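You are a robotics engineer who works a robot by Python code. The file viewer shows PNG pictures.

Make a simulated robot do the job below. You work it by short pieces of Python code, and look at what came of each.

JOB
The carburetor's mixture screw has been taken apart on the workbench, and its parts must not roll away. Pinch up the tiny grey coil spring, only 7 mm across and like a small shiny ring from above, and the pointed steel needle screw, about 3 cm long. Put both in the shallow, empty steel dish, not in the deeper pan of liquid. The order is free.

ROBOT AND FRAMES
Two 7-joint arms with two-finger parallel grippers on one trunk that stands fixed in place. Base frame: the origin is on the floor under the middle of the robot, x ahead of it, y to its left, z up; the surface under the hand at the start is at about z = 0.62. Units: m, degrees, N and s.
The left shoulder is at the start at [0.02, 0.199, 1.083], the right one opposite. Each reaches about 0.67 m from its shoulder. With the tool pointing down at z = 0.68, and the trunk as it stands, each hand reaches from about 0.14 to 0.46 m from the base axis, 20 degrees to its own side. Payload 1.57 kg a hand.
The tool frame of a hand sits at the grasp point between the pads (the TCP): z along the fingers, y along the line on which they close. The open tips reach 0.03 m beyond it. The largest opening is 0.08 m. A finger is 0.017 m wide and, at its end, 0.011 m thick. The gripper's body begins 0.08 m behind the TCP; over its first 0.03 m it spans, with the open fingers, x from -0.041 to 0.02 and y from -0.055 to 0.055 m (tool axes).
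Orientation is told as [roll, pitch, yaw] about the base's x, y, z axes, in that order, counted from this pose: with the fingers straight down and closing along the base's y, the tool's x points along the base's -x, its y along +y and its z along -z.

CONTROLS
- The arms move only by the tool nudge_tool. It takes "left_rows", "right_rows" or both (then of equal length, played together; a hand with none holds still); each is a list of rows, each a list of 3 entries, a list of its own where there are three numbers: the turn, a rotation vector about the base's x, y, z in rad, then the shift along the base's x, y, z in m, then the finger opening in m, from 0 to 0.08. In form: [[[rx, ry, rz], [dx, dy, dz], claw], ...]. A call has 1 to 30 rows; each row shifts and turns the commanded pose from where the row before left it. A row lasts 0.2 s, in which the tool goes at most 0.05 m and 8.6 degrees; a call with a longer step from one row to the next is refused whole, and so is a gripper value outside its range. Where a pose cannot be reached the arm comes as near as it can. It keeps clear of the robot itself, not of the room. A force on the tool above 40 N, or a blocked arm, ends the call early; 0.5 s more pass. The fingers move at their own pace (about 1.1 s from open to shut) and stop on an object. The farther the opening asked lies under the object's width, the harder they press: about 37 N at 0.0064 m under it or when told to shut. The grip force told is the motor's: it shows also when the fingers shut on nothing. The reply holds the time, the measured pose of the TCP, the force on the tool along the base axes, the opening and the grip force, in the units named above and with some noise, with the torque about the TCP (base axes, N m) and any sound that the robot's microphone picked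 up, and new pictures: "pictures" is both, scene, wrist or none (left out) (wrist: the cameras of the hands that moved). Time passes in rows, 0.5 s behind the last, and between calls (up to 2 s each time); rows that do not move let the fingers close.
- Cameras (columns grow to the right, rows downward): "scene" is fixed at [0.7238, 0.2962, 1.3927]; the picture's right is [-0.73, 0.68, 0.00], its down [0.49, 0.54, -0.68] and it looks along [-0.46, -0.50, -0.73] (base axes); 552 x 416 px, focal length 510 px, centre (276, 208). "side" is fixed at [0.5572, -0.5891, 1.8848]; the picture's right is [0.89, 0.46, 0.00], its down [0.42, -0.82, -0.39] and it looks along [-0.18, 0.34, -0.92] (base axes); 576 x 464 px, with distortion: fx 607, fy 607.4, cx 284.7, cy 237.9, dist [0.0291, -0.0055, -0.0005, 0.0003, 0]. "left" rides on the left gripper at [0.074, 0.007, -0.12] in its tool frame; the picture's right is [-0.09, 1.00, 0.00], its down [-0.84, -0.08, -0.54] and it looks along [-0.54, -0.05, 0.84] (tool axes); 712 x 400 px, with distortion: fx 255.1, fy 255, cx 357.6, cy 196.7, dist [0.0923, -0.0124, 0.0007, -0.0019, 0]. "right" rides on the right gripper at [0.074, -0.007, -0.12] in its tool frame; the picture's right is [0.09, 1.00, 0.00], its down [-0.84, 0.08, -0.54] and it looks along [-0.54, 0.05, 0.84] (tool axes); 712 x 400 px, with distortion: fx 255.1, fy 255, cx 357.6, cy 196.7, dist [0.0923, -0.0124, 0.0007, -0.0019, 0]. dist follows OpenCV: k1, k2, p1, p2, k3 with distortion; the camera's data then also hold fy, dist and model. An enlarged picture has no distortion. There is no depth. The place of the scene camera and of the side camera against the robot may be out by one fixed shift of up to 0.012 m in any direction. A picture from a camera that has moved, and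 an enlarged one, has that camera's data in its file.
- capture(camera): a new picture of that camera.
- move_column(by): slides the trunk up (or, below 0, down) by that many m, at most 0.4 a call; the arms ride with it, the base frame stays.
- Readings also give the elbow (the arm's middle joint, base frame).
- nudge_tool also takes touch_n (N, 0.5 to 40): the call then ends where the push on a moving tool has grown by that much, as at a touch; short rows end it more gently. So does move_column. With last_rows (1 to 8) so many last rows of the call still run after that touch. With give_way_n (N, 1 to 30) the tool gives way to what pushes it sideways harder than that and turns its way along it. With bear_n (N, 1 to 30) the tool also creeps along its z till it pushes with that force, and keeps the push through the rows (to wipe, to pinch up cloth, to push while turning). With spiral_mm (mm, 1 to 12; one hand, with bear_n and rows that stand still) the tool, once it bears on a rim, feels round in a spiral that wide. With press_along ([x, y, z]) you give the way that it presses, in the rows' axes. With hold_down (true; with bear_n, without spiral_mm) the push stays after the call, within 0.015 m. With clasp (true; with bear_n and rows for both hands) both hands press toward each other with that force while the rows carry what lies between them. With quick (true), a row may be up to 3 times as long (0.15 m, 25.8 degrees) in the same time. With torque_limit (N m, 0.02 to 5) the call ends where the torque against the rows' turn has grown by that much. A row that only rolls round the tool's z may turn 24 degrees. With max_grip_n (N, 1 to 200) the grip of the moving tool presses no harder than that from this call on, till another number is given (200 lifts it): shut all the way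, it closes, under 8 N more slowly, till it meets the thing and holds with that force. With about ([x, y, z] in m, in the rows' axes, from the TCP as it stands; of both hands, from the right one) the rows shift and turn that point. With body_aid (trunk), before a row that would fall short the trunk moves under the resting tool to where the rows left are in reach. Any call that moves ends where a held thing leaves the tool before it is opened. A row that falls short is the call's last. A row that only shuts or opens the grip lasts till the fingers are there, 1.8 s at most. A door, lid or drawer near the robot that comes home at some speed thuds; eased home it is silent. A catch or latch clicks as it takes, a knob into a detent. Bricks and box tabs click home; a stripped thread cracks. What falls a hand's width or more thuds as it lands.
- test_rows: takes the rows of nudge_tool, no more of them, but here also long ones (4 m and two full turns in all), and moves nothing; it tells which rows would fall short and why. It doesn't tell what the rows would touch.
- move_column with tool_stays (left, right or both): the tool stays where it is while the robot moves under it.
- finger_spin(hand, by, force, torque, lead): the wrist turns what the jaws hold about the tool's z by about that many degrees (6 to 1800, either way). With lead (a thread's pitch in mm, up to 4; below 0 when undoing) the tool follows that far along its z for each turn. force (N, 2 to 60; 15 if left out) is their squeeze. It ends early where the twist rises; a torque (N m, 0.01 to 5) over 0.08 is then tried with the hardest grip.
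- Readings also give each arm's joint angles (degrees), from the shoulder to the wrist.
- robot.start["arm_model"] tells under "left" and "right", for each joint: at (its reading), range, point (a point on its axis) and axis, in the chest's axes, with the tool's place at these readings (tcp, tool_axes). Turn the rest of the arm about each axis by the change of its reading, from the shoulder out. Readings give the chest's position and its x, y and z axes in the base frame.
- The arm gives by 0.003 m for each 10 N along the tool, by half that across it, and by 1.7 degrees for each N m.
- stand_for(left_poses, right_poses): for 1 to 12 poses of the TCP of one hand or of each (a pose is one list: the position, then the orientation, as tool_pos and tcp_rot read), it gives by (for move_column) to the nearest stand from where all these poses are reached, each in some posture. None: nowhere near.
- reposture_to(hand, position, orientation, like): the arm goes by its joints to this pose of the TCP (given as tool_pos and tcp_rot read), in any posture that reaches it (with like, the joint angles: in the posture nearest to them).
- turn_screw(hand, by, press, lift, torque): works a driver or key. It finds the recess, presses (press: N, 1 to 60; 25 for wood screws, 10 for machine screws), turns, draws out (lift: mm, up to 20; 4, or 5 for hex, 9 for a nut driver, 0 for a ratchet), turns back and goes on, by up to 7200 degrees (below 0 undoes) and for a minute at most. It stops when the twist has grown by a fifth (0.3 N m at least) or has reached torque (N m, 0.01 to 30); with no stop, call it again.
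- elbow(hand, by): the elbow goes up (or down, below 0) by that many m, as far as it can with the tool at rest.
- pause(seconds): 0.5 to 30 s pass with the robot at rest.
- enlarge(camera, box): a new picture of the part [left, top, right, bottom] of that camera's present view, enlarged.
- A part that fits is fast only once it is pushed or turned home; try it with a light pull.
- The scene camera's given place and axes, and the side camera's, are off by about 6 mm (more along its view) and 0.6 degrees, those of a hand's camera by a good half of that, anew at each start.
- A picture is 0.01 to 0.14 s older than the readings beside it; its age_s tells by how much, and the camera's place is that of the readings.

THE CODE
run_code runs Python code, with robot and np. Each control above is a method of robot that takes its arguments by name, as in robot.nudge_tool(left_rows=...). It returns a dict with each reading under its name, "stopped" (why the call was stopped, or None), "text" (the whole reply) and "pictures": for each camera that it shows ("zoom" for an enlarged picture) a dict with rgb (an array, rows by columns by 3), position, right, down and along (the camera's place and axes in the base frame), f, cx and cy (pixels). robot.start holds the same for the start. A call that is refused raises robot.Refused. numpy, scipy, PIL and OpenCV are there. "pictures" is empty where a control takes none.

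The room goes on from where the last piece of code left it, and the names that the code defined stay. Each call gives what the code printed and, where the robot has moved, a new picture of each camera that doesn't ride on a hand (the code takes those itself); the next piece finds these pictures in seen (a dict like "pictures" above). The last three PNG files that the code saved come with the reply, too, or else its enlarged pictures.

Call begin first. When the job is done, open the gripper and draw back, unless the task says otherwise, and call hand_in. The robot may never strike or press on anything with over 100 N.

Request:
begin()

```text
The code runs in /workdir/runs/start0.
time: 0.0
left_tool_pos: [0.295, -0.0031, 0.983]
left_tcp_rot: [0.0, 0.0, 0.0]
left_force: [-1.4, -0.2, -0.1]
left_ft_torque: [-0.02, -0.03, 0.03]
left_opening: 0.0802
left_finger_force: 0.1
left_joint angles: [91.0, 4.8, -64.9, 91.5, 91.9, -115.2, 87.4]
left_elbow: [0.2625, 0.1979, 1.101]
right_tool_pos: [0.2319, -0.2608, 0.8817]
right_tcp_rot: [0.0, 0.0, 0.1]
right_force: [-0.2, 1.3, -0.2]
right_ft_torque: [0.06, -0.01, -0.01]
right_opening: 0.0798
right_finger_force: 0.1
right_joint angles: [30.3, 65.0, -18.7, 136.3, 84.4, -114.9, 55.6]
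right_elbow: [0.0957, -0.4122, 1.001]
trunk travel left (down, up): [-0.458, 0.782]
chest position: [0.0003, -0.0, 1.0825]
chest axes: [[1.0, 0.0, 0.0], [0.0, 1.0, 0.0], [0.0, 0.0, 1.0]]
at 0 s; pictures: scene, side
```

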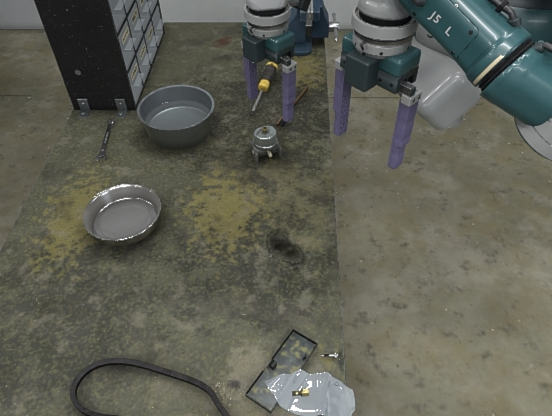

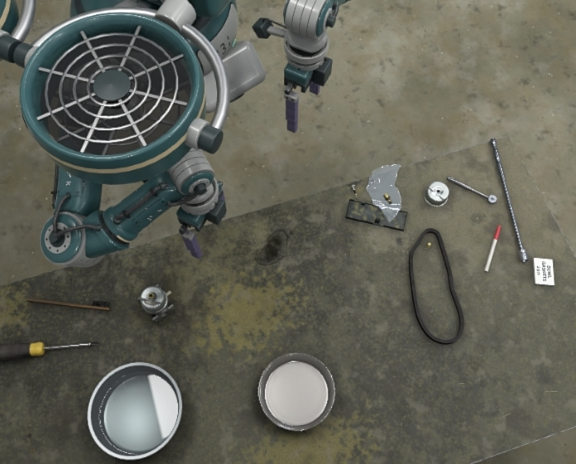

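```python
print(robot.start.keys())
for k,v in robot.start['pictures'].items():
    print(k,{a:b for a,b in v.items() if a!='rgb'})
print(robot.start['arm_model'])
r=robot.enlarge(camera='side',box=[330,150,430,240])
r=robot.enlarge(camera='scene',box=[240,320,360,416])
r=robot.enlarge(camera='side',box=[400,130,570,300])
```

```text
dict_keys(['stopped', 'text', 'time', 'left_tool_pos', 'left_tcp_rot', 'left_force', 'left_ft_torque', 'left_opening', 'left_finger_force', 'left_joint angles', 'left_elbow', 'right_tool_pos', 'right_tcp_rot', 'right_force', 'right_ft_torque', 'right_opening', 'right_finger_force', 'right_joint angles', 'right_elbow', 'trunk travel left (down, up)', 'chest position', 'chest axes', 'pictures', 'arm_model'])
scene {'position': array([0.7238, 0.2962, 1.3927]), 'right': array([-0.7343,  0.6788,  0.    ]), 'down': array([ 0.4948,  0.5352, -0.6847]), 'along': array([-0.4648, -0.5028, -0.7288]), 'f': 509.9, 'cx': 276.0, 'cy': 208.0, 'age_s': 0.049}
right {'position': array([ 0.1581, -0.268 ,  1.004 ]), 'right': array([-9.140e-02,  9.959e-01, -3.000e-04]), 'down': array([0.8364, 0.0769, 0.5427]), 'along': array([ 0.5404,  0.0494, -0.84  ]), 'f': 255.1, 'cx': 357.6, 'cy': 196.7, 'fy': 255.0, 'dist': array([ 0.0923, -0.0124,  0.0007, -0.0019,  0.    ]), 'model': 'radial', 'age_s': 0.051}
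left {'position': array([0.221 , 0.0043, 1.1043]), 'right': array([ 9.260e-02,  9.958e-01, -2.000e-04]), 'down': array([ 0.8371, -0.0777,  0.5414]), 'along': array([ 0.5391, -0.0503, -0.8408]), 'f': 255.1, 'cx': 357.6, 'cy': 196.7, 'fy': 255.0, 'dist': array([ 0.0923, -0.0124,  0.0007, -0.0019,  0.    ]), 'model': 'radial', 'age_s': 0.039}
side {'position': array([ 0.5572, -0.5891,  1.8848]), 'right': array([0.89  , 0.4559, 0.    ]), 'down': array([ 0.4203, -0.8205, -0.3875]), 'along': array([-0.1766,  0.3449, -0.9219]), 'f': 607.0, 'cx': 284.7, 'cy': 237.9, 'fy': 607.4, 'dist': array([ 0.0291, -0.0055, -0.0005,  0.0003,  0.    ]), 'model': 'radial', 'age_s': 0.072}
{'left': {'at': [91.04, 4.76, -64.87, 91.54, 91.87, -115.17, 87.42], 'range': [[-66.0, 170.0], [-23.0, 147.0], [-147.0, 147.0], [2.0, 144.0], [-164.0, 164.0], [-115.0, 115.0], [-172.0, 172.0]], 'point': [[0.02, 0.1378, 0.0], [0.02, 0.1989, 0.0], [0.0915, 0.2049, 0.0013], [0.2601, 0.1952, 0.0155], [0.2891, 0.1328, 0.0463], [0.2952, -0.0029, 0.1102], [0.2952, -0.0029, 0.0552]], 'axis': [[0.0, -1.0, 0.0], [-0.0182, 0.0, 0.9998], [-0.9964, -0.0831, -0.0181], [0.0517, -0.4232, -0.9046], [-0.0407, 0.9041, -0.4253], [-0.999, -0.0449, 0.0], [0.0, 0.0, 1.0]], 'slides': [False, False, False, False, False, False, False], 'tcp': [0.2952, -0.0029, -0.0998], 'tool_axes': [[-1.0, 0.0, 0.0], [0.0, 1.0, 0.0], [0.0, 0.0, -1.0]]}, 'right': {'at': [30.25, 64.98, -18.66, 136.31, 84.38, -114.92, 55.56], 'range': [[-66.0, 170.0], [-23.0, 147.0], [-147.0, 147.0], [2.0, 144.0], [-164.0, 164.0], [-115.0, 115.0], [-172.0, 172.0]], 'point': [[0.02, -0.1378, 0.0], [0.02, -0.1989, 0.0], [0.0353, -0.264, -0.0262], [0.0962, -0.4121, -0.0814], [0.1546, -0.3731, -0.054], [0.2314, -0.2607, 0.0092], [0.2314, -0.2607, -0.0458]], 'axis': [[0.0, -1.0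, 0.0], [-0.8638, 0.0, -0.5038], [0.2131, -0.9062, -0.3654], [-0.1561, -0.4007, 0.9028], [0.5121, 0.7487, 0.4209], [0.8253, -0.5647, 0.0005], [0.0001, -0.0008, -1.0]], 'slides': [False, False, False, False, False, False, False], 'tcp': [0.2315, -0.2608, -0.2008], 'tool_axes': [[-1.0, -0.0011, -0.0001], [-0.0011, 1.0, -0.0008], [0.0001, -0.0008, -1.0]]}}
at 0 s; pictures: 002_zoom.png, 003_zoom.png, 004_zoom.png
```

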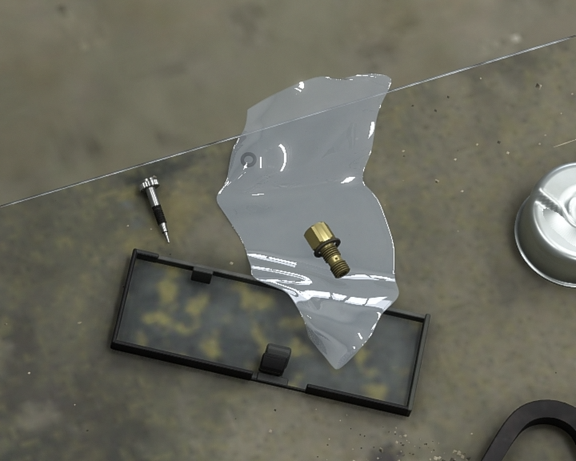

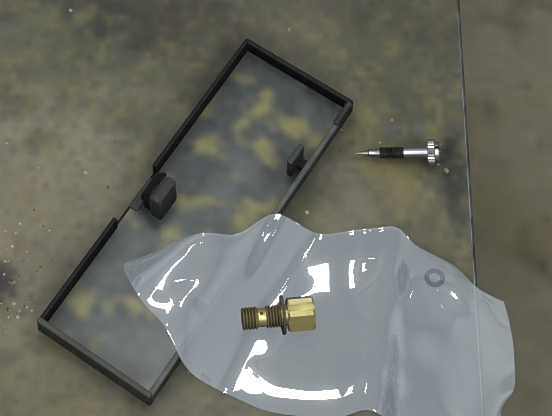

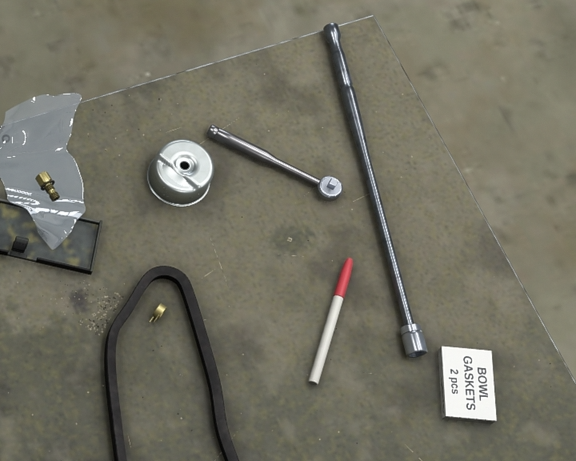

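```python
r1=robot.enlarge(camera='side',box=[345,165,405,215])
r2=robot.enlarge(camera='scene',box=[290,345,360,410])
r3=robot.enlarge(camera='scene',box=[60,60,330,280])
for r in (r1,r2): print({a:b for a,b in r['pictures']['zoom'].items() if a!='rgb'})
```

```text
{'position': array([ 0.5572, -0.5891,  1.8848]), 'right': array([0.89  , 0.4559, 0.    ]), 'down': array([ 0.4203, -0.8205, -0.3875]), 'along': array([-0.1766,  0.3449, -0.9219]), 'f': 5600.7, 'cx': -544.2, 'cy': 671.7, 'age_s': 0.072}
{'position': array([0.7238, 0.2962, 1.3927]), 'right': array([-0.7343,  0.6788,  0.    ]), 'down': array([ 0.4948,  0.5352, -0.6847]), 'along': array([-0.4648, -0.5028, -0.7288]), 'f': 3263.2, 'cx': -37.6, 'cy': -876.8, 'age_s': 0.049}
at 0 s; pictures: 005_zoom.png, 006_zoom.png, 007_zoom.png
```

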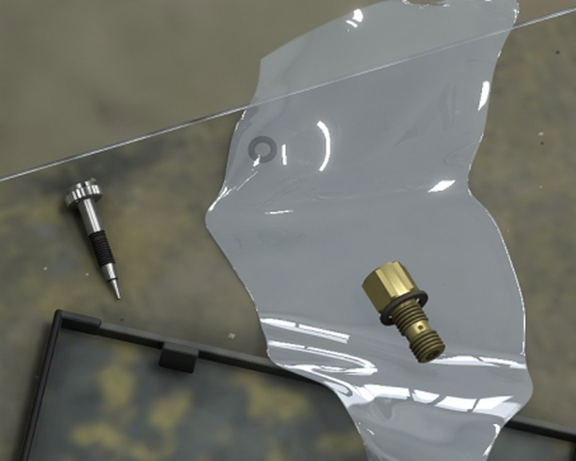

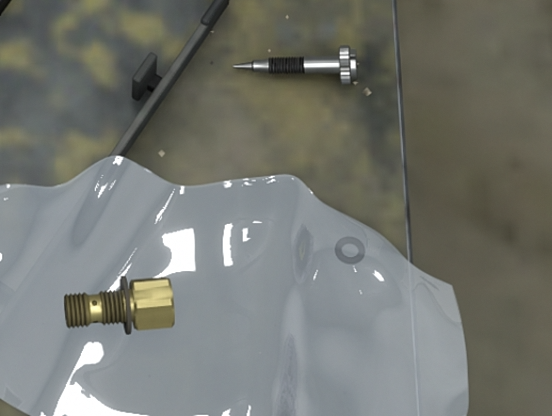

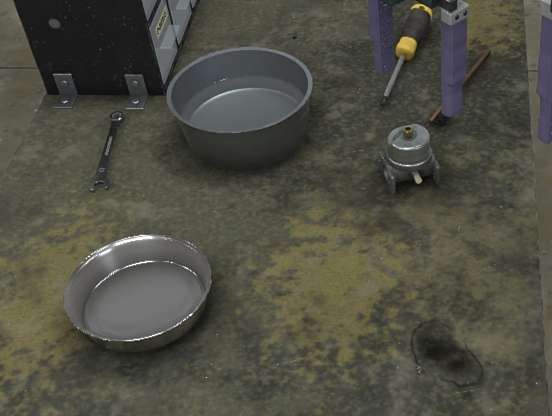

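```python
r1=robot.enlarge(camera='scene',box=[250,225,320,280])
r2=robot.enlarge(camera='side',box=[240,220,310,280])
r3=robot.enlarge(camera='side',box=[130,200,350,380])
for r in (r1,r2): print({a:b for a,b in r['pictures']['zoom'].items() if a!='rgb'})
```

```text
{'position': array([0.7238, 0.2962, 1.3927]), 'right': array([-0.7343,  0.6788,  0.    ]), 'down': array([ 0.4948,  0.5352, -0.6847]), 'along': array([-0.4648, -0.5028, -0.7288]), 'f': 3856.6, 'cx': 207.9, 'cy': -128.6, 'age_s': 0.049}
{'position': array([ 0.5572, -0.5891,  1.8848]), 'right': array([0.89  , 0.4559, 0.    ]), 'down': array([ 0.4203, -0.8205, -0.3875]), 'along': array([-0.1766,  0.3449, -0.9219]), 'f': 4660.9, 'cx': 362.4, 'cy': 137.4, 'age_s': 0.072}
at 0 s; pictures: 008_zoom.png, 009_zoom.png, 010_zoom.png
```

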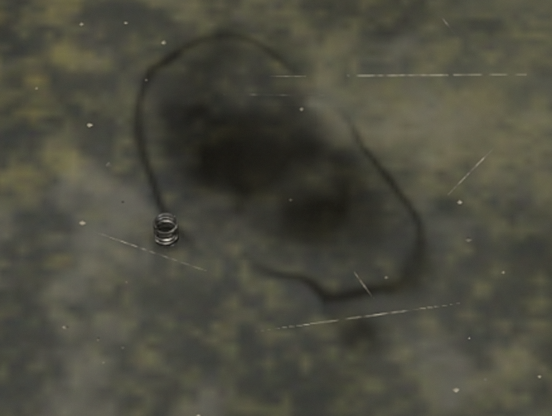

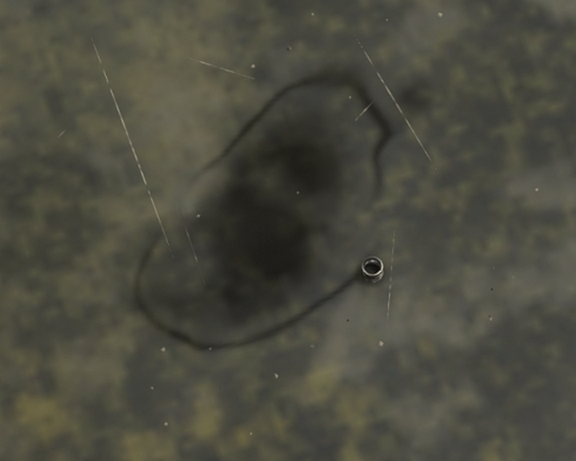

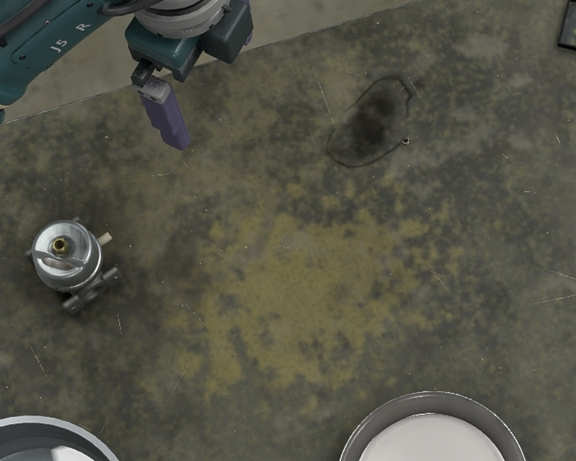

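```python
import cv2
from PIL import Image
def ray(c,u,v):
    if 'dist' in c and c['dist'] is not None:
        K=np.array([[c['f'],0,c['cx']],[0,c.get('fy',c['f']),c['cy']],[0,0,1.]])
        x,y=cv2.undistortPoints(np.array([[[u,v]]],float),K,np.array(c['dist']))[0,0]
    else:
        x,y=(u-c['cx'])/c['f'],(v-c['cy'])/c['f']
    d=np.array(c['along'])+x*np.array(c['right'])+y*np.array(c['down'])
    return np.array(c['position']),d/np.linalg.norm(d)
def onz(c,u,v,z):
    o,d=ray(c,u,v); return o+d*(z-o[2])/d[2]
def tri(*rs):
    A=np.zeros((3,3));b=np.zeros(3)
    for o,d in rs:
        M=np.eye(3)-np.outer(d,d);A+=M;b+=M@o
    p=np.linalg.solve(A,b)
    return p,[float(np.linalg.norm(np.cross(p-o,d))) for o,d in rs]
def proj(c,p):
    q=np.array(p)-c['position']; x=q@c['right']/(q@c['along']); y=q@c['down']/(q@c['along'])
    if 'dist' in c:
        k1,k2,p1,p2,k3=c['dist'];r2=x*x+y*y;s=1+k1*r2+k2*r2**2
        x,y=x*s+2*p1*x*y+p2*(r2+2*x*x),y*s+p1*(r2+2*y*y)+2*p2*x*y
    return np.array([c['cx']+c['f']*x,c['cy']+c.get('fy',c['f'])*y])
np.set_printoptions(precision=4,suppress=True)
S=robot.start['pictures']['scene'];D=robot.start['pictures']['side']
a=r1['pictures']['zoom'];b=r2['pictures']['zoom']
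print('spring',tri(ray(a,165.5,229),ray(b,372,270)))
a=dict(S,f=3263.2,cx=-37.6,cy=-876.8);b={k:v for k,v in D.items() if k not in('dist','fy')};b.update(f=5600.7,cx=-544.2,cy=671.7)
print('tip',tri(ray(a,233,67),ray(b,119,299)))
print('head',tri(ray(a,348,65),ray(b,83,192)))
print('oring',tri(ray(a,349,250),ray(b,262,150)))
print('dish',tri(ray(S,123,212),ray(D,297,391)))
print('pan',tri(ray(S,176,107),ray(D,135,411)))
for p in [(330,100),(343,350)]: print('edge',onz(S,*p,0.62))
for p in [(0,287),(340,182),(500,138)]: print('edge',onz(D,*p,0.62))
Image.fromarray(robot.start['pictures']['left']['rgb']).save('l.png')
Image.fromarray(robot.start['pictures']['right']['rgb']).save('r.png')
```

```text
spring (array([ 0.3318, -0.1511,  0.6251]), [0.005830194777296028, 0.005830194777296129])
tip (array([0.412 , 0.0524, 0.6227]), [0.00593090784783377, 0.005930907847833806])
head (array([0.3921, 0.0733, 0.6276]), [0.005750858244560998, 0.005750858244560934])
oring (array([0.4271, 0.1059, 0.6258]), [0.005928468669714189, 0.0059284686697142494])
dish (array([ 0.488 , -0.4097,  0.6557]), [0.005707041808855318, 0.005707041808855109])
pan (array([ 0.2311, -0.5875,  0.6862]), [0.005643446412124494, 0.005643446412124564])
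edge [-0.1331 -0.4242  0.62  ]
edge [0.3679 0.0739 0.62  ]
edge [-0.1831 -0.5012  0.62  ]
edge [0.3656 0.07   0.62  ]
edge [0.6586 0.3539 0.62  ]
at 0 s; pictures: l.png, r.png
```

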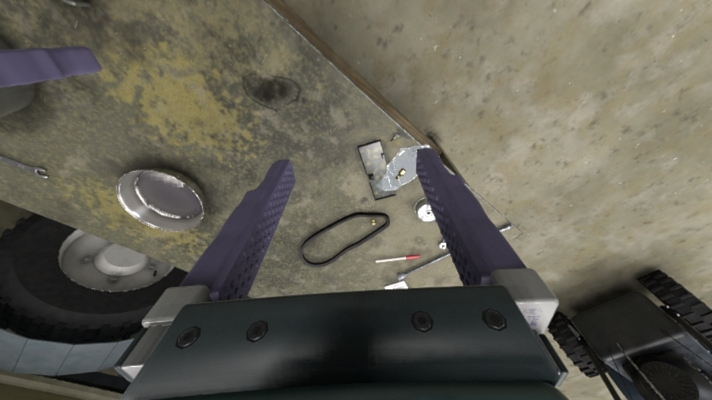

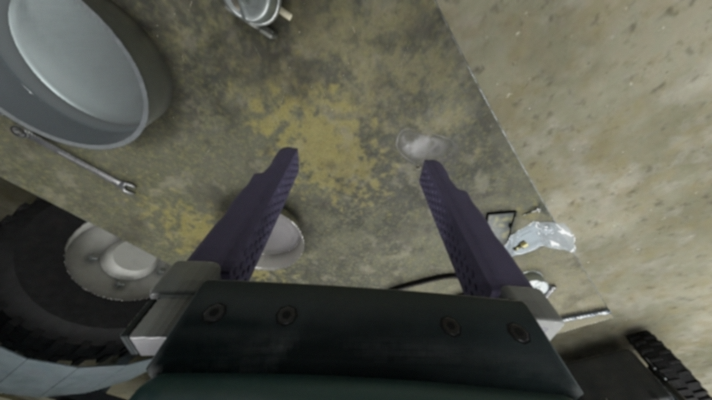

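```python
for name,pose in [('spring',[0.332,-0.151,0.652,0,0,0]),('screw45',[0.40,0.063,0.652,0,0,-46]),('screw135',[0.40,0.063,0.652,0,0,134]),('dish',[0.488,-0.41,0.67,0,0,0]),('dish lean',[0.475,-0.40,0.67,0,-15,-24]),('dish lean',[0.475,-0.40,0.67,0,-25,-24])]:
    try:
        r=robot.stand_for(right_poses=[pose]); print(name,r['text'])
    except Exception as e: print(name,e)
print(robot.stand_for(left_poses=[[0.40,0.063,0.652,0,0,-46]])['text'])
r=robot.enlarge(camera='side',box=[0,0,350,280])
r=robot.enlarge(camera='scene',box=[300,0,552,200])
```

```text
spring by: -0.1
screw45 by: None
screw135 by: None
dish by: None
dish lean by: None
dish lean by: -0.2
by: -0.2
at 0 s; pictures: scene, side, 018_zoom.png, 019_zoom.png
```

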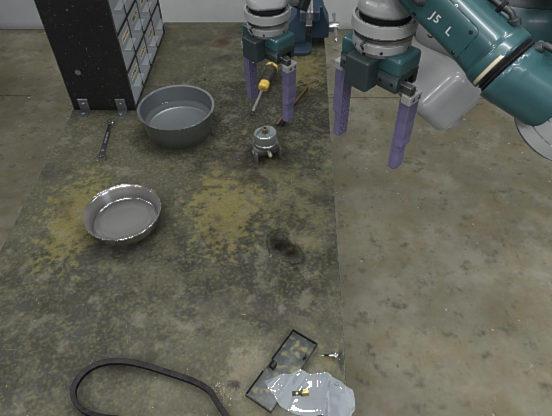

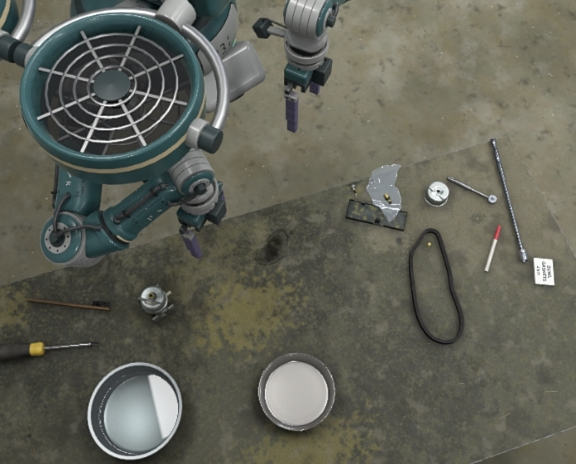

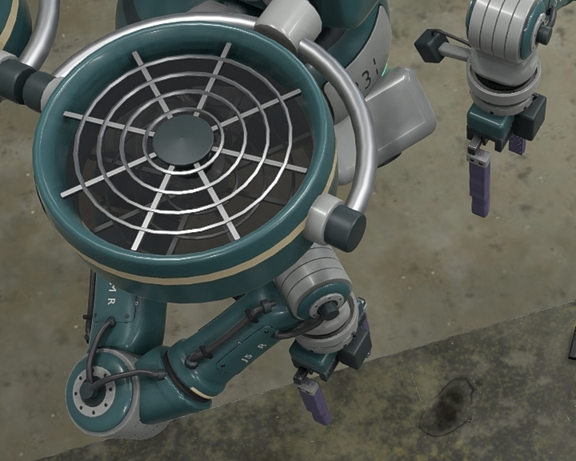

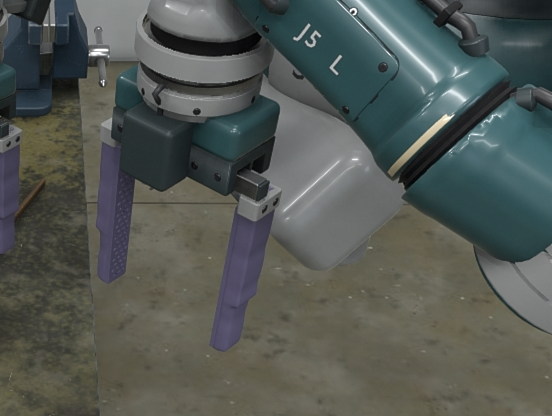

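```python
print('foot',tri(ray(S,445,110),ray(D,250,65)))
from scipy.spatial.transform import Rotation as Rot
from scipy.optimize import least_squares
AM=robot.start['arm_model']
R0=np.diag([-1.,1,-1])
def rpy2R(r): return Rot.from_euler('xyz',r,degrees=True).as_matrix()@R0
def R2rpy(R): return Rot.from_matrix(R@R0.T).as_euler('xyz',degrees=True)
def fk(h,q,cz=1.0825):
    m=AM[h];R=np.eye(3);t=np.zeros(3);pts=[]
    for i in range(7):
        p=np.array(m['point'][i]);a=np.array(m['axis'][i]);a=a/np.linalg.norm(a)
        pts.append(R@p+t)
        Ri=Rot.from_rotvec(a*np.radians(q[i]-m['at'][i])).as_matrix()
        t=R@(p-Ri@p)+t;R=R@Ri
    c=np.array([0,0,cz])
    return R@np.array(m['tcp'])+t+c,R@np.array(m['tool_axes']).T,np.array(pts)+c
def ik(h,p,R,cz,q0,n=1,mar=3):
    rg=np.array(AM[h]['range']);lo=rg[:,0]+mar;hi=rg[:,1]-mar;out=[]
    for k in range(n):
        s=np.clip(q0,lo+.1,hi-.1) if k==0 else np.random.uniform(lo,hi)
        def f(q):
            a,b,_=fk(h,q,cz)
            return np.r_[(a-p)*1000,Rot.from_matrix(b@R.T).as_rotvec()*200,(q-q0)*0.002]
        s=least_squares(f,s,bounds=(lo,hi),max_nfev=60)
        out.append((float(np.linalg.norm(s.fun[:6])),s.x))
    return out
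q0=np.array(AM['right']['at'])
print(fk('right',q0))
for cz in (0.98,0.93,0.88,0.83):
  for lean in (0,5,10,15):
    # screw, lean outward along direction from shoulder
    d=np.array([.82,.57,0]);ax=np.cross([0,0,-1],d)
    R=Rot.from_rotvec(ax*np.radians(lean)).as_matrix()@rpy2R([0,0,-46])
    tip=np.array([0.40,0.063,0.622]);p=tip-0.03*R[:,2]
    e,q=ik('right',p,R,cz,q0)[0]
    print(cz,lean,round(e,1),q.round(0),fk('right',q,cz)[2][3])
```

```text
foot (array([0.167 , 0.0305, 0.9762]), [0.002390210032331586, 0.002390210032331424])
(array([ 0.2315, -0.2608,  0.8817]), array([[-1.    , -0.0011,  0.0001],
       [-0.0011,  1.    , -0.0008],
       [-0.0001, -0.0008, -1.    ]]), array([[ 0.02  , -0.1378,  1.0825],
       [ 0.02  , -0.1989,  1.0825],
       [ 0.0353, -0.264 ,  1.0563],
       [ 0.0962, -0.4121,  1.0011],
       [ 0.1546, -0.3731,  1.0285],
       [ 0.2314, -0.2607,  1.0917],
       [ 0.2314, -0.2607,  1.0367]]))
0.98 0 12.0 [ 72. -20. -90.  27.  77. -76.  95.] [ 0.2257 -0.0925  0.9148]
0.98 5 0.0 [ 68. -18. -79.  32.  63. -77.  96.] [ 0.2259 -0.1005  0.9038]
0.98 10 0.0 [ 63.  -9. -74.  51.  52. -79. 104.] [ 0.229  -0.1347  0.8797]
0.98 15 0.0 [ 51.  -7. -60.  63.  35. -84. 102.] [ 0.2116 -0.1469  0.8442]
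0.93 0 5.7 [ 80. -20. -90.  29.  82. -82.  96.] [ 0.2324 -0.0925  0.8916]
0.93 5 0.0 [ 67. -16. -60.  44.  47. -92.  98.] [ 0.2304 -0.1106  0.8537]
0.93 10 0.0 [ 62. -10. -60.  59.  44. -92. 103.] [ 0.2299 -0.1347  0.8316]
0.93 15 0.0 [ 58.  -5. -61.  70.  42. -91. 107.] [ 0.2277 -0.155   0.8168]
0.88 0 2.9 [ 87. -20. -90.  30.  88. -88.  96.] [ 0.2356 -0.0925  0.8697]
0.88 5 0.0 [ 79. -13. -72.  48.  66. -93. 104.] [ 0.245  -0.1224  0.8426]
0.88 10 0.0 [  66.  -11.  -54.   63.   43. -101.  103.] [ 0.2362 -0.1313  0.7989]
0.88 15 0.0 [  60.   -8.  -52.   73.   38. -102.  104.] [ 0.23   -0.1435  0.7765]
0.83 0 3.3 [ 95. -20. -90.  30.  94. -92.  96.] [ 0.235  -0.0925  0.8482]
0.83 5 0.0 [  78.  -17.  -51.   48.   49. -106.   99.] [ 0.2404 -0.1077  0.7985]
0.83 10 0.0 [  72.  -13.  -50.   62.   45. -107.  103.] [ 0.2424 -0.1257  0.7747]
0.83 15 0.0 [  67.   -9.  -49.   73.   43. -107.  106.] [ 0.241  -0.1399  0.7554]
at 0 s; pictures: none, as the robot has not moved
```

```python
ST={'last':robot.start}
def show(r,h='right'):
    ST['last']=r
    print('t',r['time'],'stop',r['stopped'],'pos',r[h+'_tool_pos'],'rot',r[h+'_tcp_rot'],'F',r[h+'_force'],'open',r[h+'_opening'],'gf',r[h+'_finger_force'],'q',r[h+'_joint angles'],'elb',r[h+'_elbow'],'cz',r['chest position'][2])
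    extra=[l for l in r['text'].split('\n') if not l.startswith(('left_','right_','time','chest','trunk'))]
    if extra: print('  ',extra)
    return r
def pose(h='right',r=None):
    r=r or ST['last']; return np.array(r[h+'_tool_pos']),rpy2R(r[h+'_tcp_rot'])
def mkrows(h,p,R,op,step=0.03,astep=6,nmin=1):
    p0,Rc=pose(h)
    if R is None: R=Rc
    dp=np.array(p)-p0;rv=Rot.from_matrix(R@Rc.T).as_rotvec()
    n=int(max(nmin,np.ceil(np.linalg.norm(dp)/step),np.ceil(np.degrees(np.linalg.norm(rv))/astep)))
    return [[(rv/n).tolist(),(dp/n).tolist(),float(op)] for _ in range(n)]
def goto(h,p,R,op,step=0.03,astep=6,nmin=1,test=True,**kw):
    rows=mkrows(h,p,R,op,step,astep,nmin)
    if test:
        t=robot.test_rows(**{h+'_rows':rows})['text']; print('TEST',t)
        if test=='only': return
    return show(robot.nudge_tool(**{h+'_rows':rows},**kw),h)
goto('left',[0.22,0.33,0.983],rpy2R([0,0,0]),0.08,test='only')
goto('left',[0.22,0.33,0.983],rpy2R([0,0,45]),0.08,test='only')
goto('right',[0.31,-0.17,0.85],rpy2R([0,0,0]),0.08,test='only')
```

```text
TEST left hand would fall short: row 2, 3, 4, 5, 6, 7, 8, 9, 10, 11, 12 (row 2: the arm would meet the robot's body; short by 0.028 m and 0.0 degrees; the last pose is in reach with the trunk moved by 0.1 m; with body_aid the robot looks for a place from which the rows are in reach)
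TEST left hand would fall short: row 2, 3, 4, 5, 6, 7, 8, 9, 10, 11, 12 (row 2: the arm would meet the robot's body; short by 0.028 m and 4.0 degrees; the last pose is in reach with the trunk moved by 0.1 m; with body_aid the robot looks for a place from which the rows are in reach)
TEST every row is in reach
at 0 s; pictures: scene, side
```

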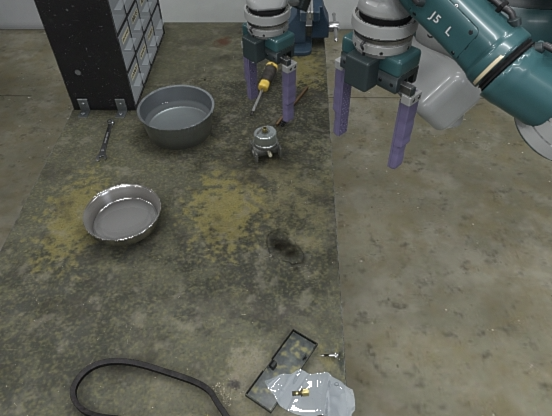

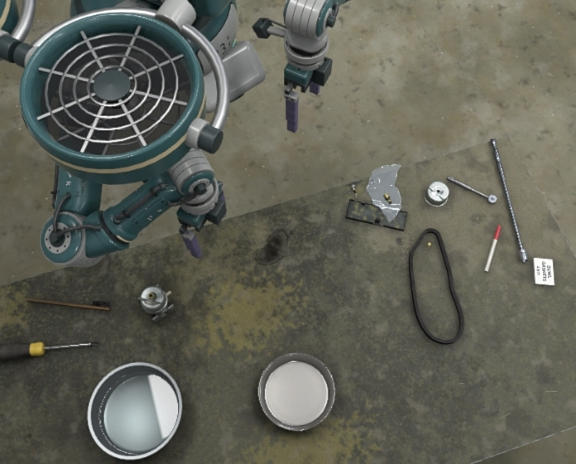

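```python
def path_rows(h,wps,op,step=0.03,astep=6):
    p0,Rc=pose(h);rows=[]
    for p,R in wps:
        if R is None:R=Rc
        dp=np.array(p)-p0;rv=Rot.from_matrix(R@Rc.T).as_rotvec()
        n=int(max(1,np.ceil(np.linalg.norm(dp)/step),np.ceil(np.degrees(np.linalg.norm(rv))/astep)))
        rows+=[[(rv/n).tolist(),(dp/n).tolist(),float(op)] for _ in range(n)]
        p0=np.array(p);Rc=R
    return rows
for wps in ([([0.33,0.0,0.93],None),([0.33,0.30,0.93],None)],
            [([0.33,0.0,0.90],None),([0.30,0.33,0.90],None)],
            [([0.35,0.0,0.96],None),([0.35,0.2,0.96],None),([0.28,0.35,0.96],None)],
            [([0.35,0.0,0.96],rpy2R([0,-15,0])),([0.37,0.2,0.96],None),([0.32,0.36,0.96],None)],):
    print(robot.test_rows(left_rows=path_rows('left',wps,0.08))['text'])
```

```text
every row is in reach
every row is in reach
left hand would fall short: row 9, 10, 11, 12, 13, 14, 15 (row 9: the arm would meet the robot's body; short by 0.015 m and 0.0 degrees; the last pose is in reach with the trunk moved by 0.05 m; with body_aid the robot looks for a place from which the rows are in reach)
left hand would fall short: row 7, 9, 10, 11, 12, 13, 14, 15, 16 (row 7: the arm would meet the robot's body; short by 0.008 m and 0.0 degrees; the last pose is in reach with the trunk moved by 0.05 m; with body_aid the robot looks for a place from which the rows are in reach)
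at 0 s; pictures: scene, side
```

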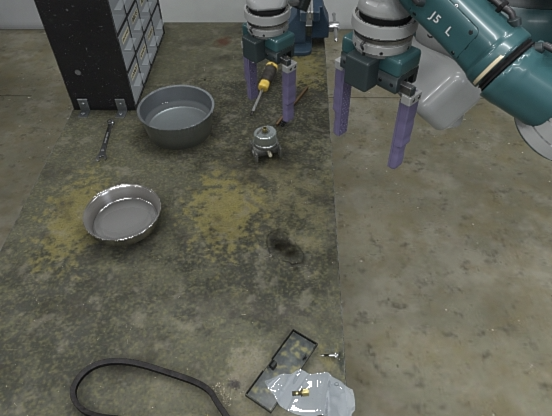

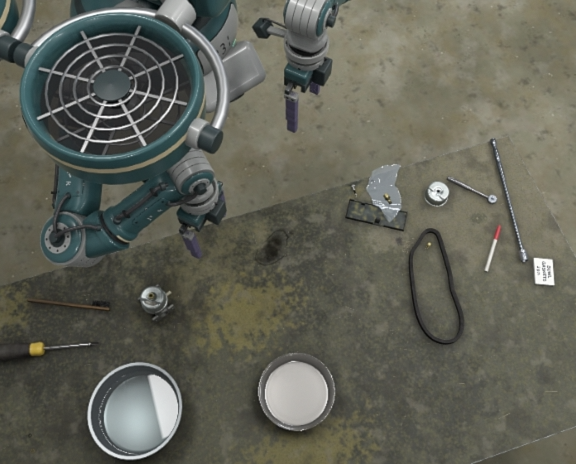

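```python
r=show(robot.nudge_tool(left_rows=path_rows('left',[([0.33,0.0,0.93],None),([0.33,0.30,0.93],None)],0.08)),'left')
r=goto('right',[0.32,-0.17,0.82],rpy2R([0,0,0]),0.08)
```

```text
t 3.2 stop None pos [0.3292, 0.3013, 0.9303] rot [-0.1, 0.0, -0.1] F [0.5, 0.2, 0.0] open 0.0802 gf 0.0 q [86.2, 65.7, -72.7, 101.9, 91.4, -103.8, 36.1] elb [0.1414, 0.4083, 1.086] cz 1.0868
   ["left joints allow a turn about the tool's z of: [200.0, -130.0]"]
TEST every row is in reach
t 4.7 stop None pos [0.3176, -0.1698, 0.8207] rot [-0.2, 0.2, 0.1] F [0.4, 0.7, -0.3] open 0.0798 gf 0.1 q [56.7, 42.5, -60.3, 110.8, 69.2, -103.5, 59.4] elb [0.1881, -0.3429, 0.991] cz 1.0832
   ["right joints allow a turn about the tool's z of: [110.0, -230.0]"]
at 5 s; pictures: scene, side
```

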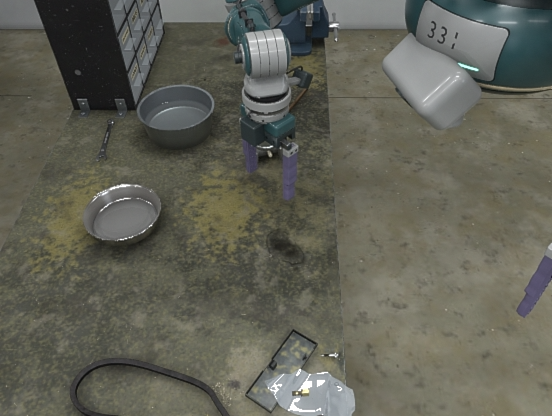

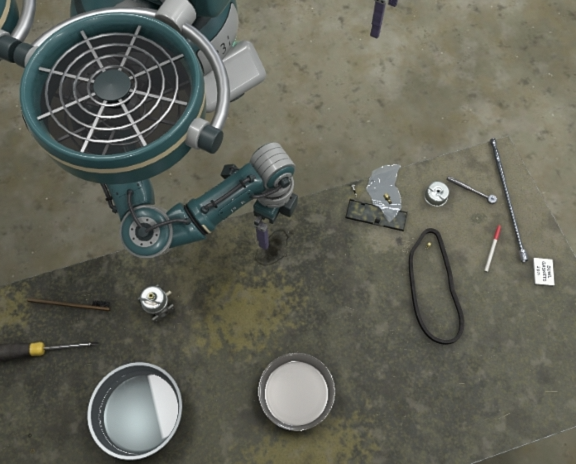

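```python
r=show(robot.move_column(by=-0.15,tool_stays='right'))
print(r['left_tool_pos'])
def cap(cam='right',name=None):
    r=robot.capture(camera=cam);c=r['pictures'][cam]
    Image.fromarray(c['rgb']).save(name or cam+'.png');return c
def zoom(cam,p,half=30,name=None,c=None):
    c=c or robot.capture(camera=cam)['pictures'][cam]
    u,v=proj(c,p);H,W=c['rgb'].shape[:2]
    hw=half*W/H
    box=[int(round(u-hw)),int(round(v-half)),int(round(u+hw)),int(round(v+half))]
    z=robot.enlarge(camera=cam,box=box)['pictures']['zoom']
    if name: Image.fromarray(z['rgb']).save(name)
    return z
c=cap()
SP=np.array([0.3318,-0.1511,0.625])
print(proj(c,SP))
z=zoom('right',SP,33,'z.png',c)
print({a:b for a,b in z.items() if a!='rgb'})
```

```text
t 6.8 stop None pos [0.3175, -0.1702, 0.8206] rot [-0.1, 0.0, 0.1] F [-0.4, -0.7, -0.5] open 0.0798 gf 0.0 q [73.8, 41.4, -56.5, 111.0, 86.1, -115.3, 65.1] elb [0.2084, -0.3393, 0.9388] cz 0.9781
   ['right hand out of reach, approached as far as the arm can: row 1']
[0.3296, 0.3008, 0.8241]
[372.4969 116.9903]
{'position': array([ 0.2448, -0.1772,  0.9434]), 'right': array([-0.0933,  0.9956, -0.0015]), 'down': array([0.8363, 0.0792, 0.5425]), 'along': array([ 0.5402,  0.0495, -0.8401]), 'f': 1564.6, 'cx': 265.4, 'cy': 681.0, 'age_s': 0.034}
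at 7 s; pictures: scene, side, right.png, z.png
```

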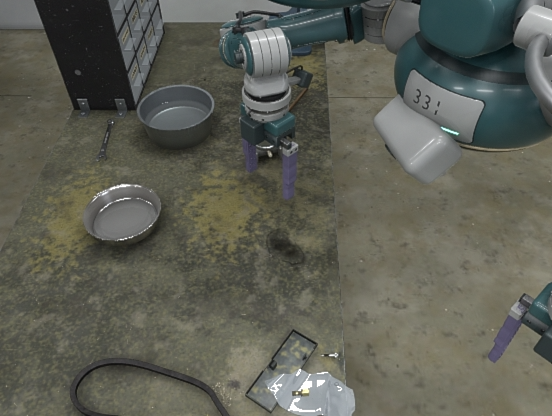

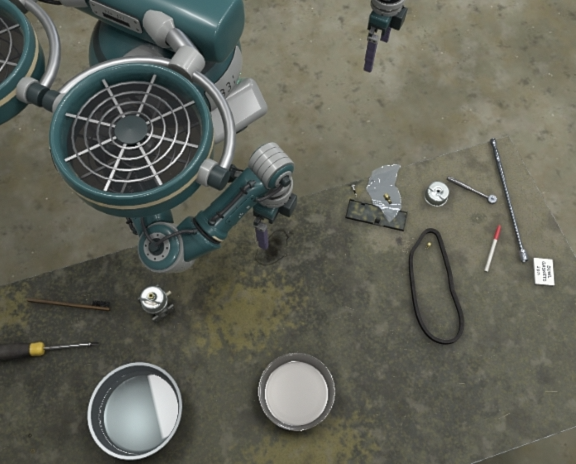

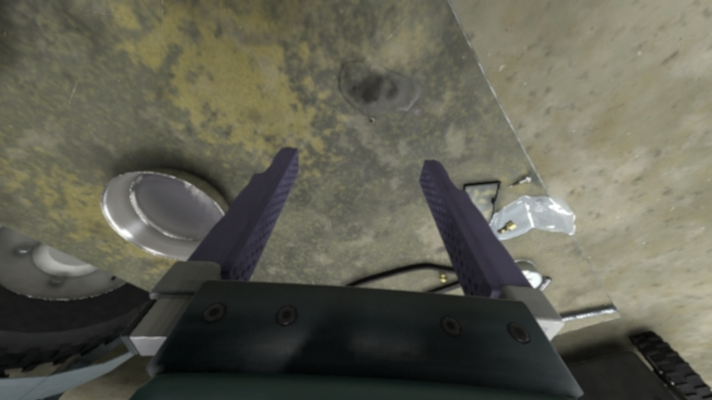

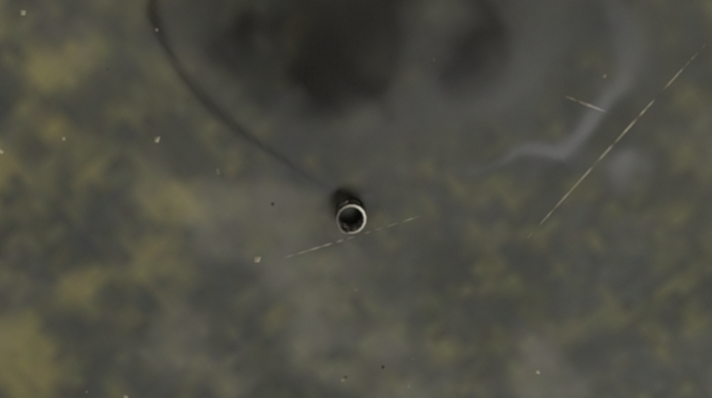

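```python
OBS=[(z,351,218)]
print(onz(z,351,218,0.628))
r=goto('right',[0.332,-0.151,0.72],rpy2R([0,0,0]),0.0,step=0.02,max_grip_n=8)
r=show(robot.nudge_tool(right_rows=[[[0,0,0],[0,0,0],0.0]]*4))
c=cap()
p,R=pose()
zt=zoom('right',p+0.03*R[:,2],33,'tips.png',c)
z=zoom('right',SP,33,'z.png',c)
print(proj(zt,p+0.03*R[:,2]),proj(z,SP))
PT=(p,R)
```

```text
[ 0.3354 -0.1518  0.628 ]
TEST every row is in reach
t 8.7 stop None pos [0.3336, -0.1507, 0.7192] rot [0.0, 0.1, 0.0] F [-0.4, 0.5, -0.3] open 0.0611 gf 0.0 q [71.6, 40.6, -76.3, 105.7, 77.2, -95.2, 62.9] elb [0.2112, -0.3372, 0.9157] cz 0.9722
   ["right joints allow a turn about the tool's z of: [110.0, -230.0]"]
t 10.4 stop None pos [0.3335, -0.1508, 0.7194] rot [0.0, 0.1, -0.2] F [0.3, 1.0, -0.5] open 0.0373 gf 0.0 q [71.6, 40.7, -76.2, 105.8, 77.2, -95.2, 63.1] elb [0.2112, -0.3372, 0.9157] cz 0.9722
   ["right joints allow a turn about the tool's z of: [110.0, -230.0]"]
[353.4111 196.0063] [355.9828 196.4971]
at 12 s; pictures: scene, side, right.png, tips.png, z.png
```

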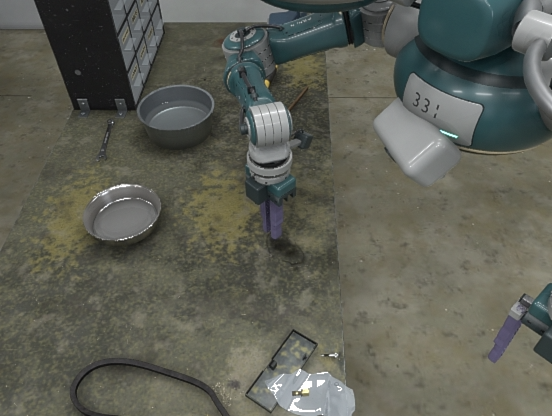

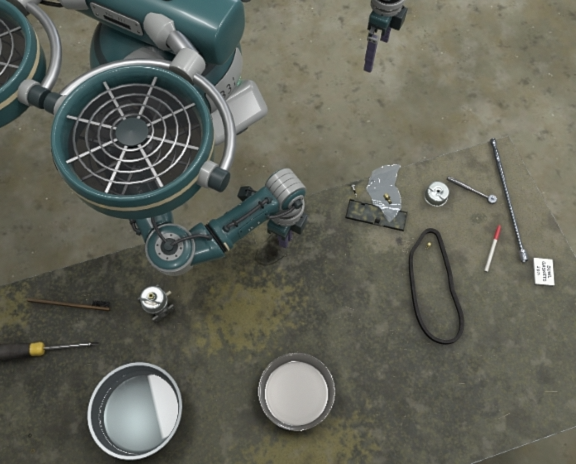

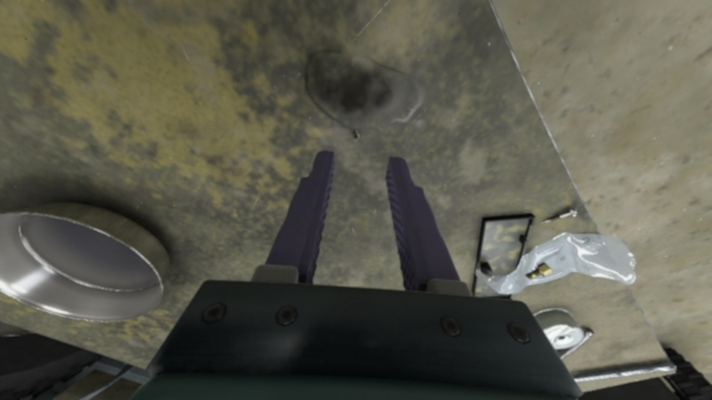

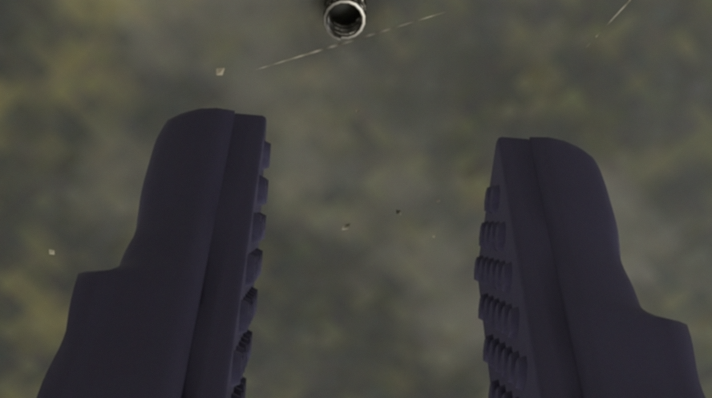

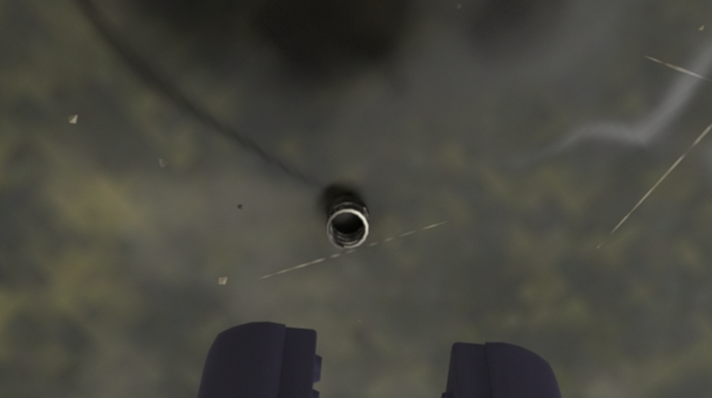

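```python
OBS.append((z,348,228))
print(tri(*[ray(*o) for o in OBS]))
r=show(robot.pause(seconds=1.5))
c=cap()
p,R=pose()
zt=zoom('right',p+0.03*R[:,2],33,'tips.png',c)
print([proj(zt,p+0.03*R[:,2]+a*R[:,0]) for a in (-0.0085,0,0.0085)])
zs=zoom('scene',p+0.055*R[:,2],45,'zs.png')
print(proj(zs,p+0.03*R[:,2]))
```

```text
(array([ 0.3352, -0.1519,  0.6288]), [1.623012346124801e-05, 1.6230123461306207e-05])
t 13.8 stop None pos [0.3335, -0.1508, 0.7195] rot [0.0, 0.1, -0.2] F [0.8, -0.6, 0.5] open 0.0 gf 22.2 q [71.6, 40.7, -76.2, 105.8, 77.2, -95.2, 63.1] elb [0.2112, -0.3372, 0.9157] cz 0.9722
[array([347.1035, 265.0964]), array([354.1233, 196.4965]), array([361.5374, 124.0443])]
[274.5389 167.7592]
at 14 s; pictures: scene, side, right.png, tips.png, zs.png
```

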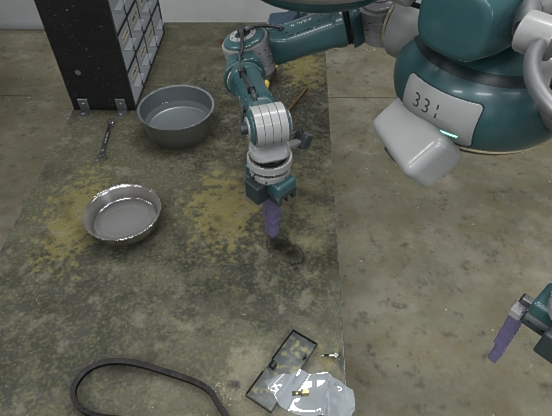

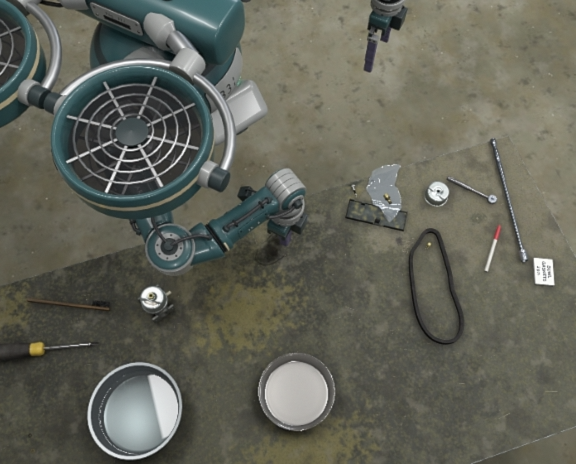

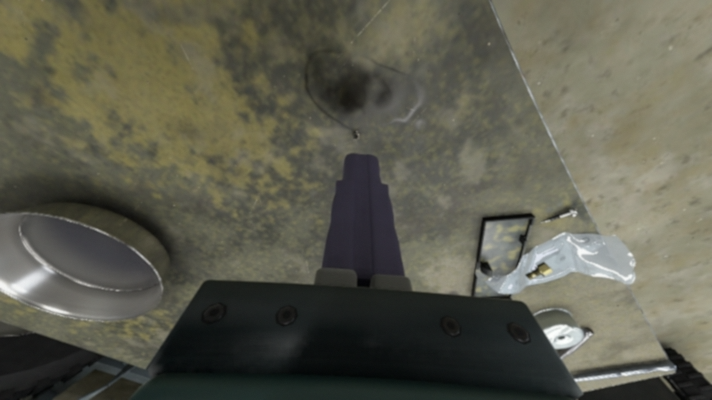

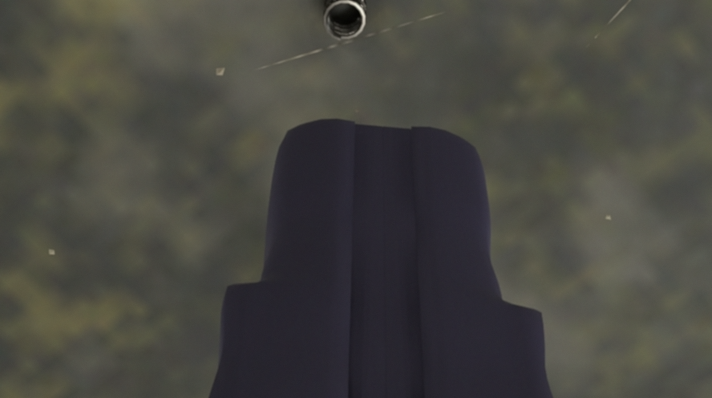

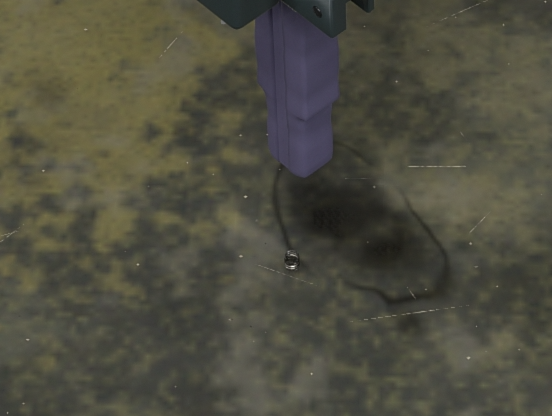

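```python
r=goto('right',[0.335,-0.205,0.665],rpy2R([0,0,0]),0.0,step=0.02)
r=show(robot.pause(seconds=0.5))
r=show(robot.nudge_tool(right_rows=[[[0,0,0],[0,0,-0.001],0.0]]*22,touch_n=2.5))
r=show(robot.pause(seconds=0.6))
p,R=pose()
zs=zoom('scene',p+0.03*R[:,2],40,'zs.png')
```

```text
TEST every row is in reach
t 15.2 stop None pos [0.3337, -0.2056, 0.6655] rot [0.1, 0.1, -0.2] F [-0.3, -0.4, 0.1] open 0.0 gf 21.3 q [63.7, 49.4, -78.2, 102.7, 71.9, -85.5, 52.4] elb [0.1787, -0.3657, 0.8992] cz 0.9722
   ["right joints allow a turn about the tool's z of: [120.0, -220.0]"]
t 15.7 stop None pos [0.3336, -0.2054, 0.6656] rot [0.0, 0.1, -0.2] F [0.8, 0.2, 0.1] open 0.0 gf 21.3 q [63.8, 49.4, -78.2, 102.7, 71.9, -85.6, 52.5] elb [0.1787, -0.3657, 0.8992] cz 0.9722
t 19.7 stop stopped in row 18 (right hand): the force on the tool changed by as much as was asked; the commanded pose now lies on the row's line, as far along as the tool got pos [0.3344, -0.2052, 0.6522] rot [0.0, 0.1, -0.2] F [-0.3, -0.2, 1.5] open 0.0 gf 21.7 q [62.1, 48.5, -78.8, 100.6, 70.3, -83.6, 51.6] elb [0.1784, -0.3596, 0.8927] cz 0.9722
   ["right joints allow a turn about the tool's z of: [120.0, -220.0]", "stopped in row 18 (right hand): the force on the tool changed by as much as was asked; the commanded pose now lies on the row's line, as far along as the tool got"]
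t 20.3 stop None pos [0.3344, -0.2052, 0.6522] rot [0.0, 0.1, -0.2] F [0.1, 0.0, -0.2] open 0.0 gf 21.8 q [62.1, 48.5, -78.8, 100.6, 70.3, -83.6, 51.6] elb [0.1784, -0.3596, 0.8927] cz 0.9722
at 20 s; pictures: scene, side, zs.png
```

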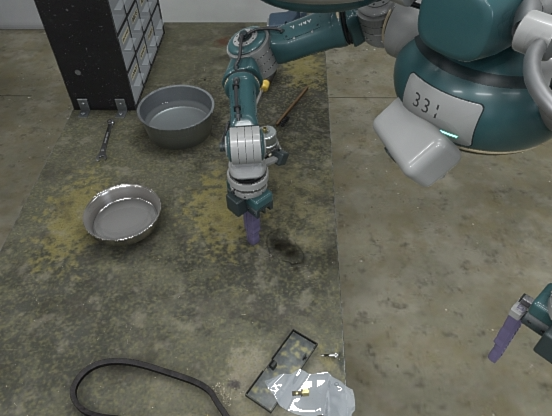

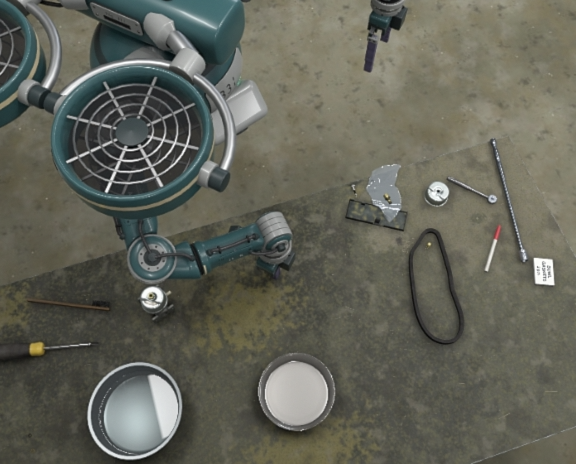

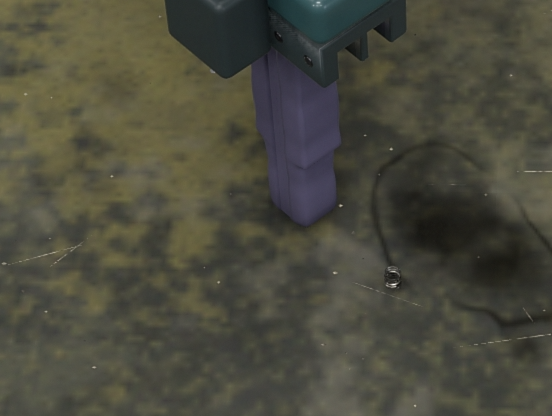

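```python
for i in range(5):
    r=robot.nudge_tool(right_rows=[[[0,0,0],[0,0,-0.0005],0.0]]+[[[0,0,0],[0,0,0],0.0]]*4)
    ST['last']=r
    print(r['right_tool_pos'],r['right_force'])
    if r['right_force'][2]>2.5: break
```

```text
[0.3345, -0.2052, 0.6522] [0.4, 0.8, -0.4]
[0.3344, -0.2051, 0.6522] [0.1, -0.1, 2.1]
[0.3344, -0.2051, 0.6522] [1.3, -0.5, 3.2]
at 24 s; pictures: scene, side
```

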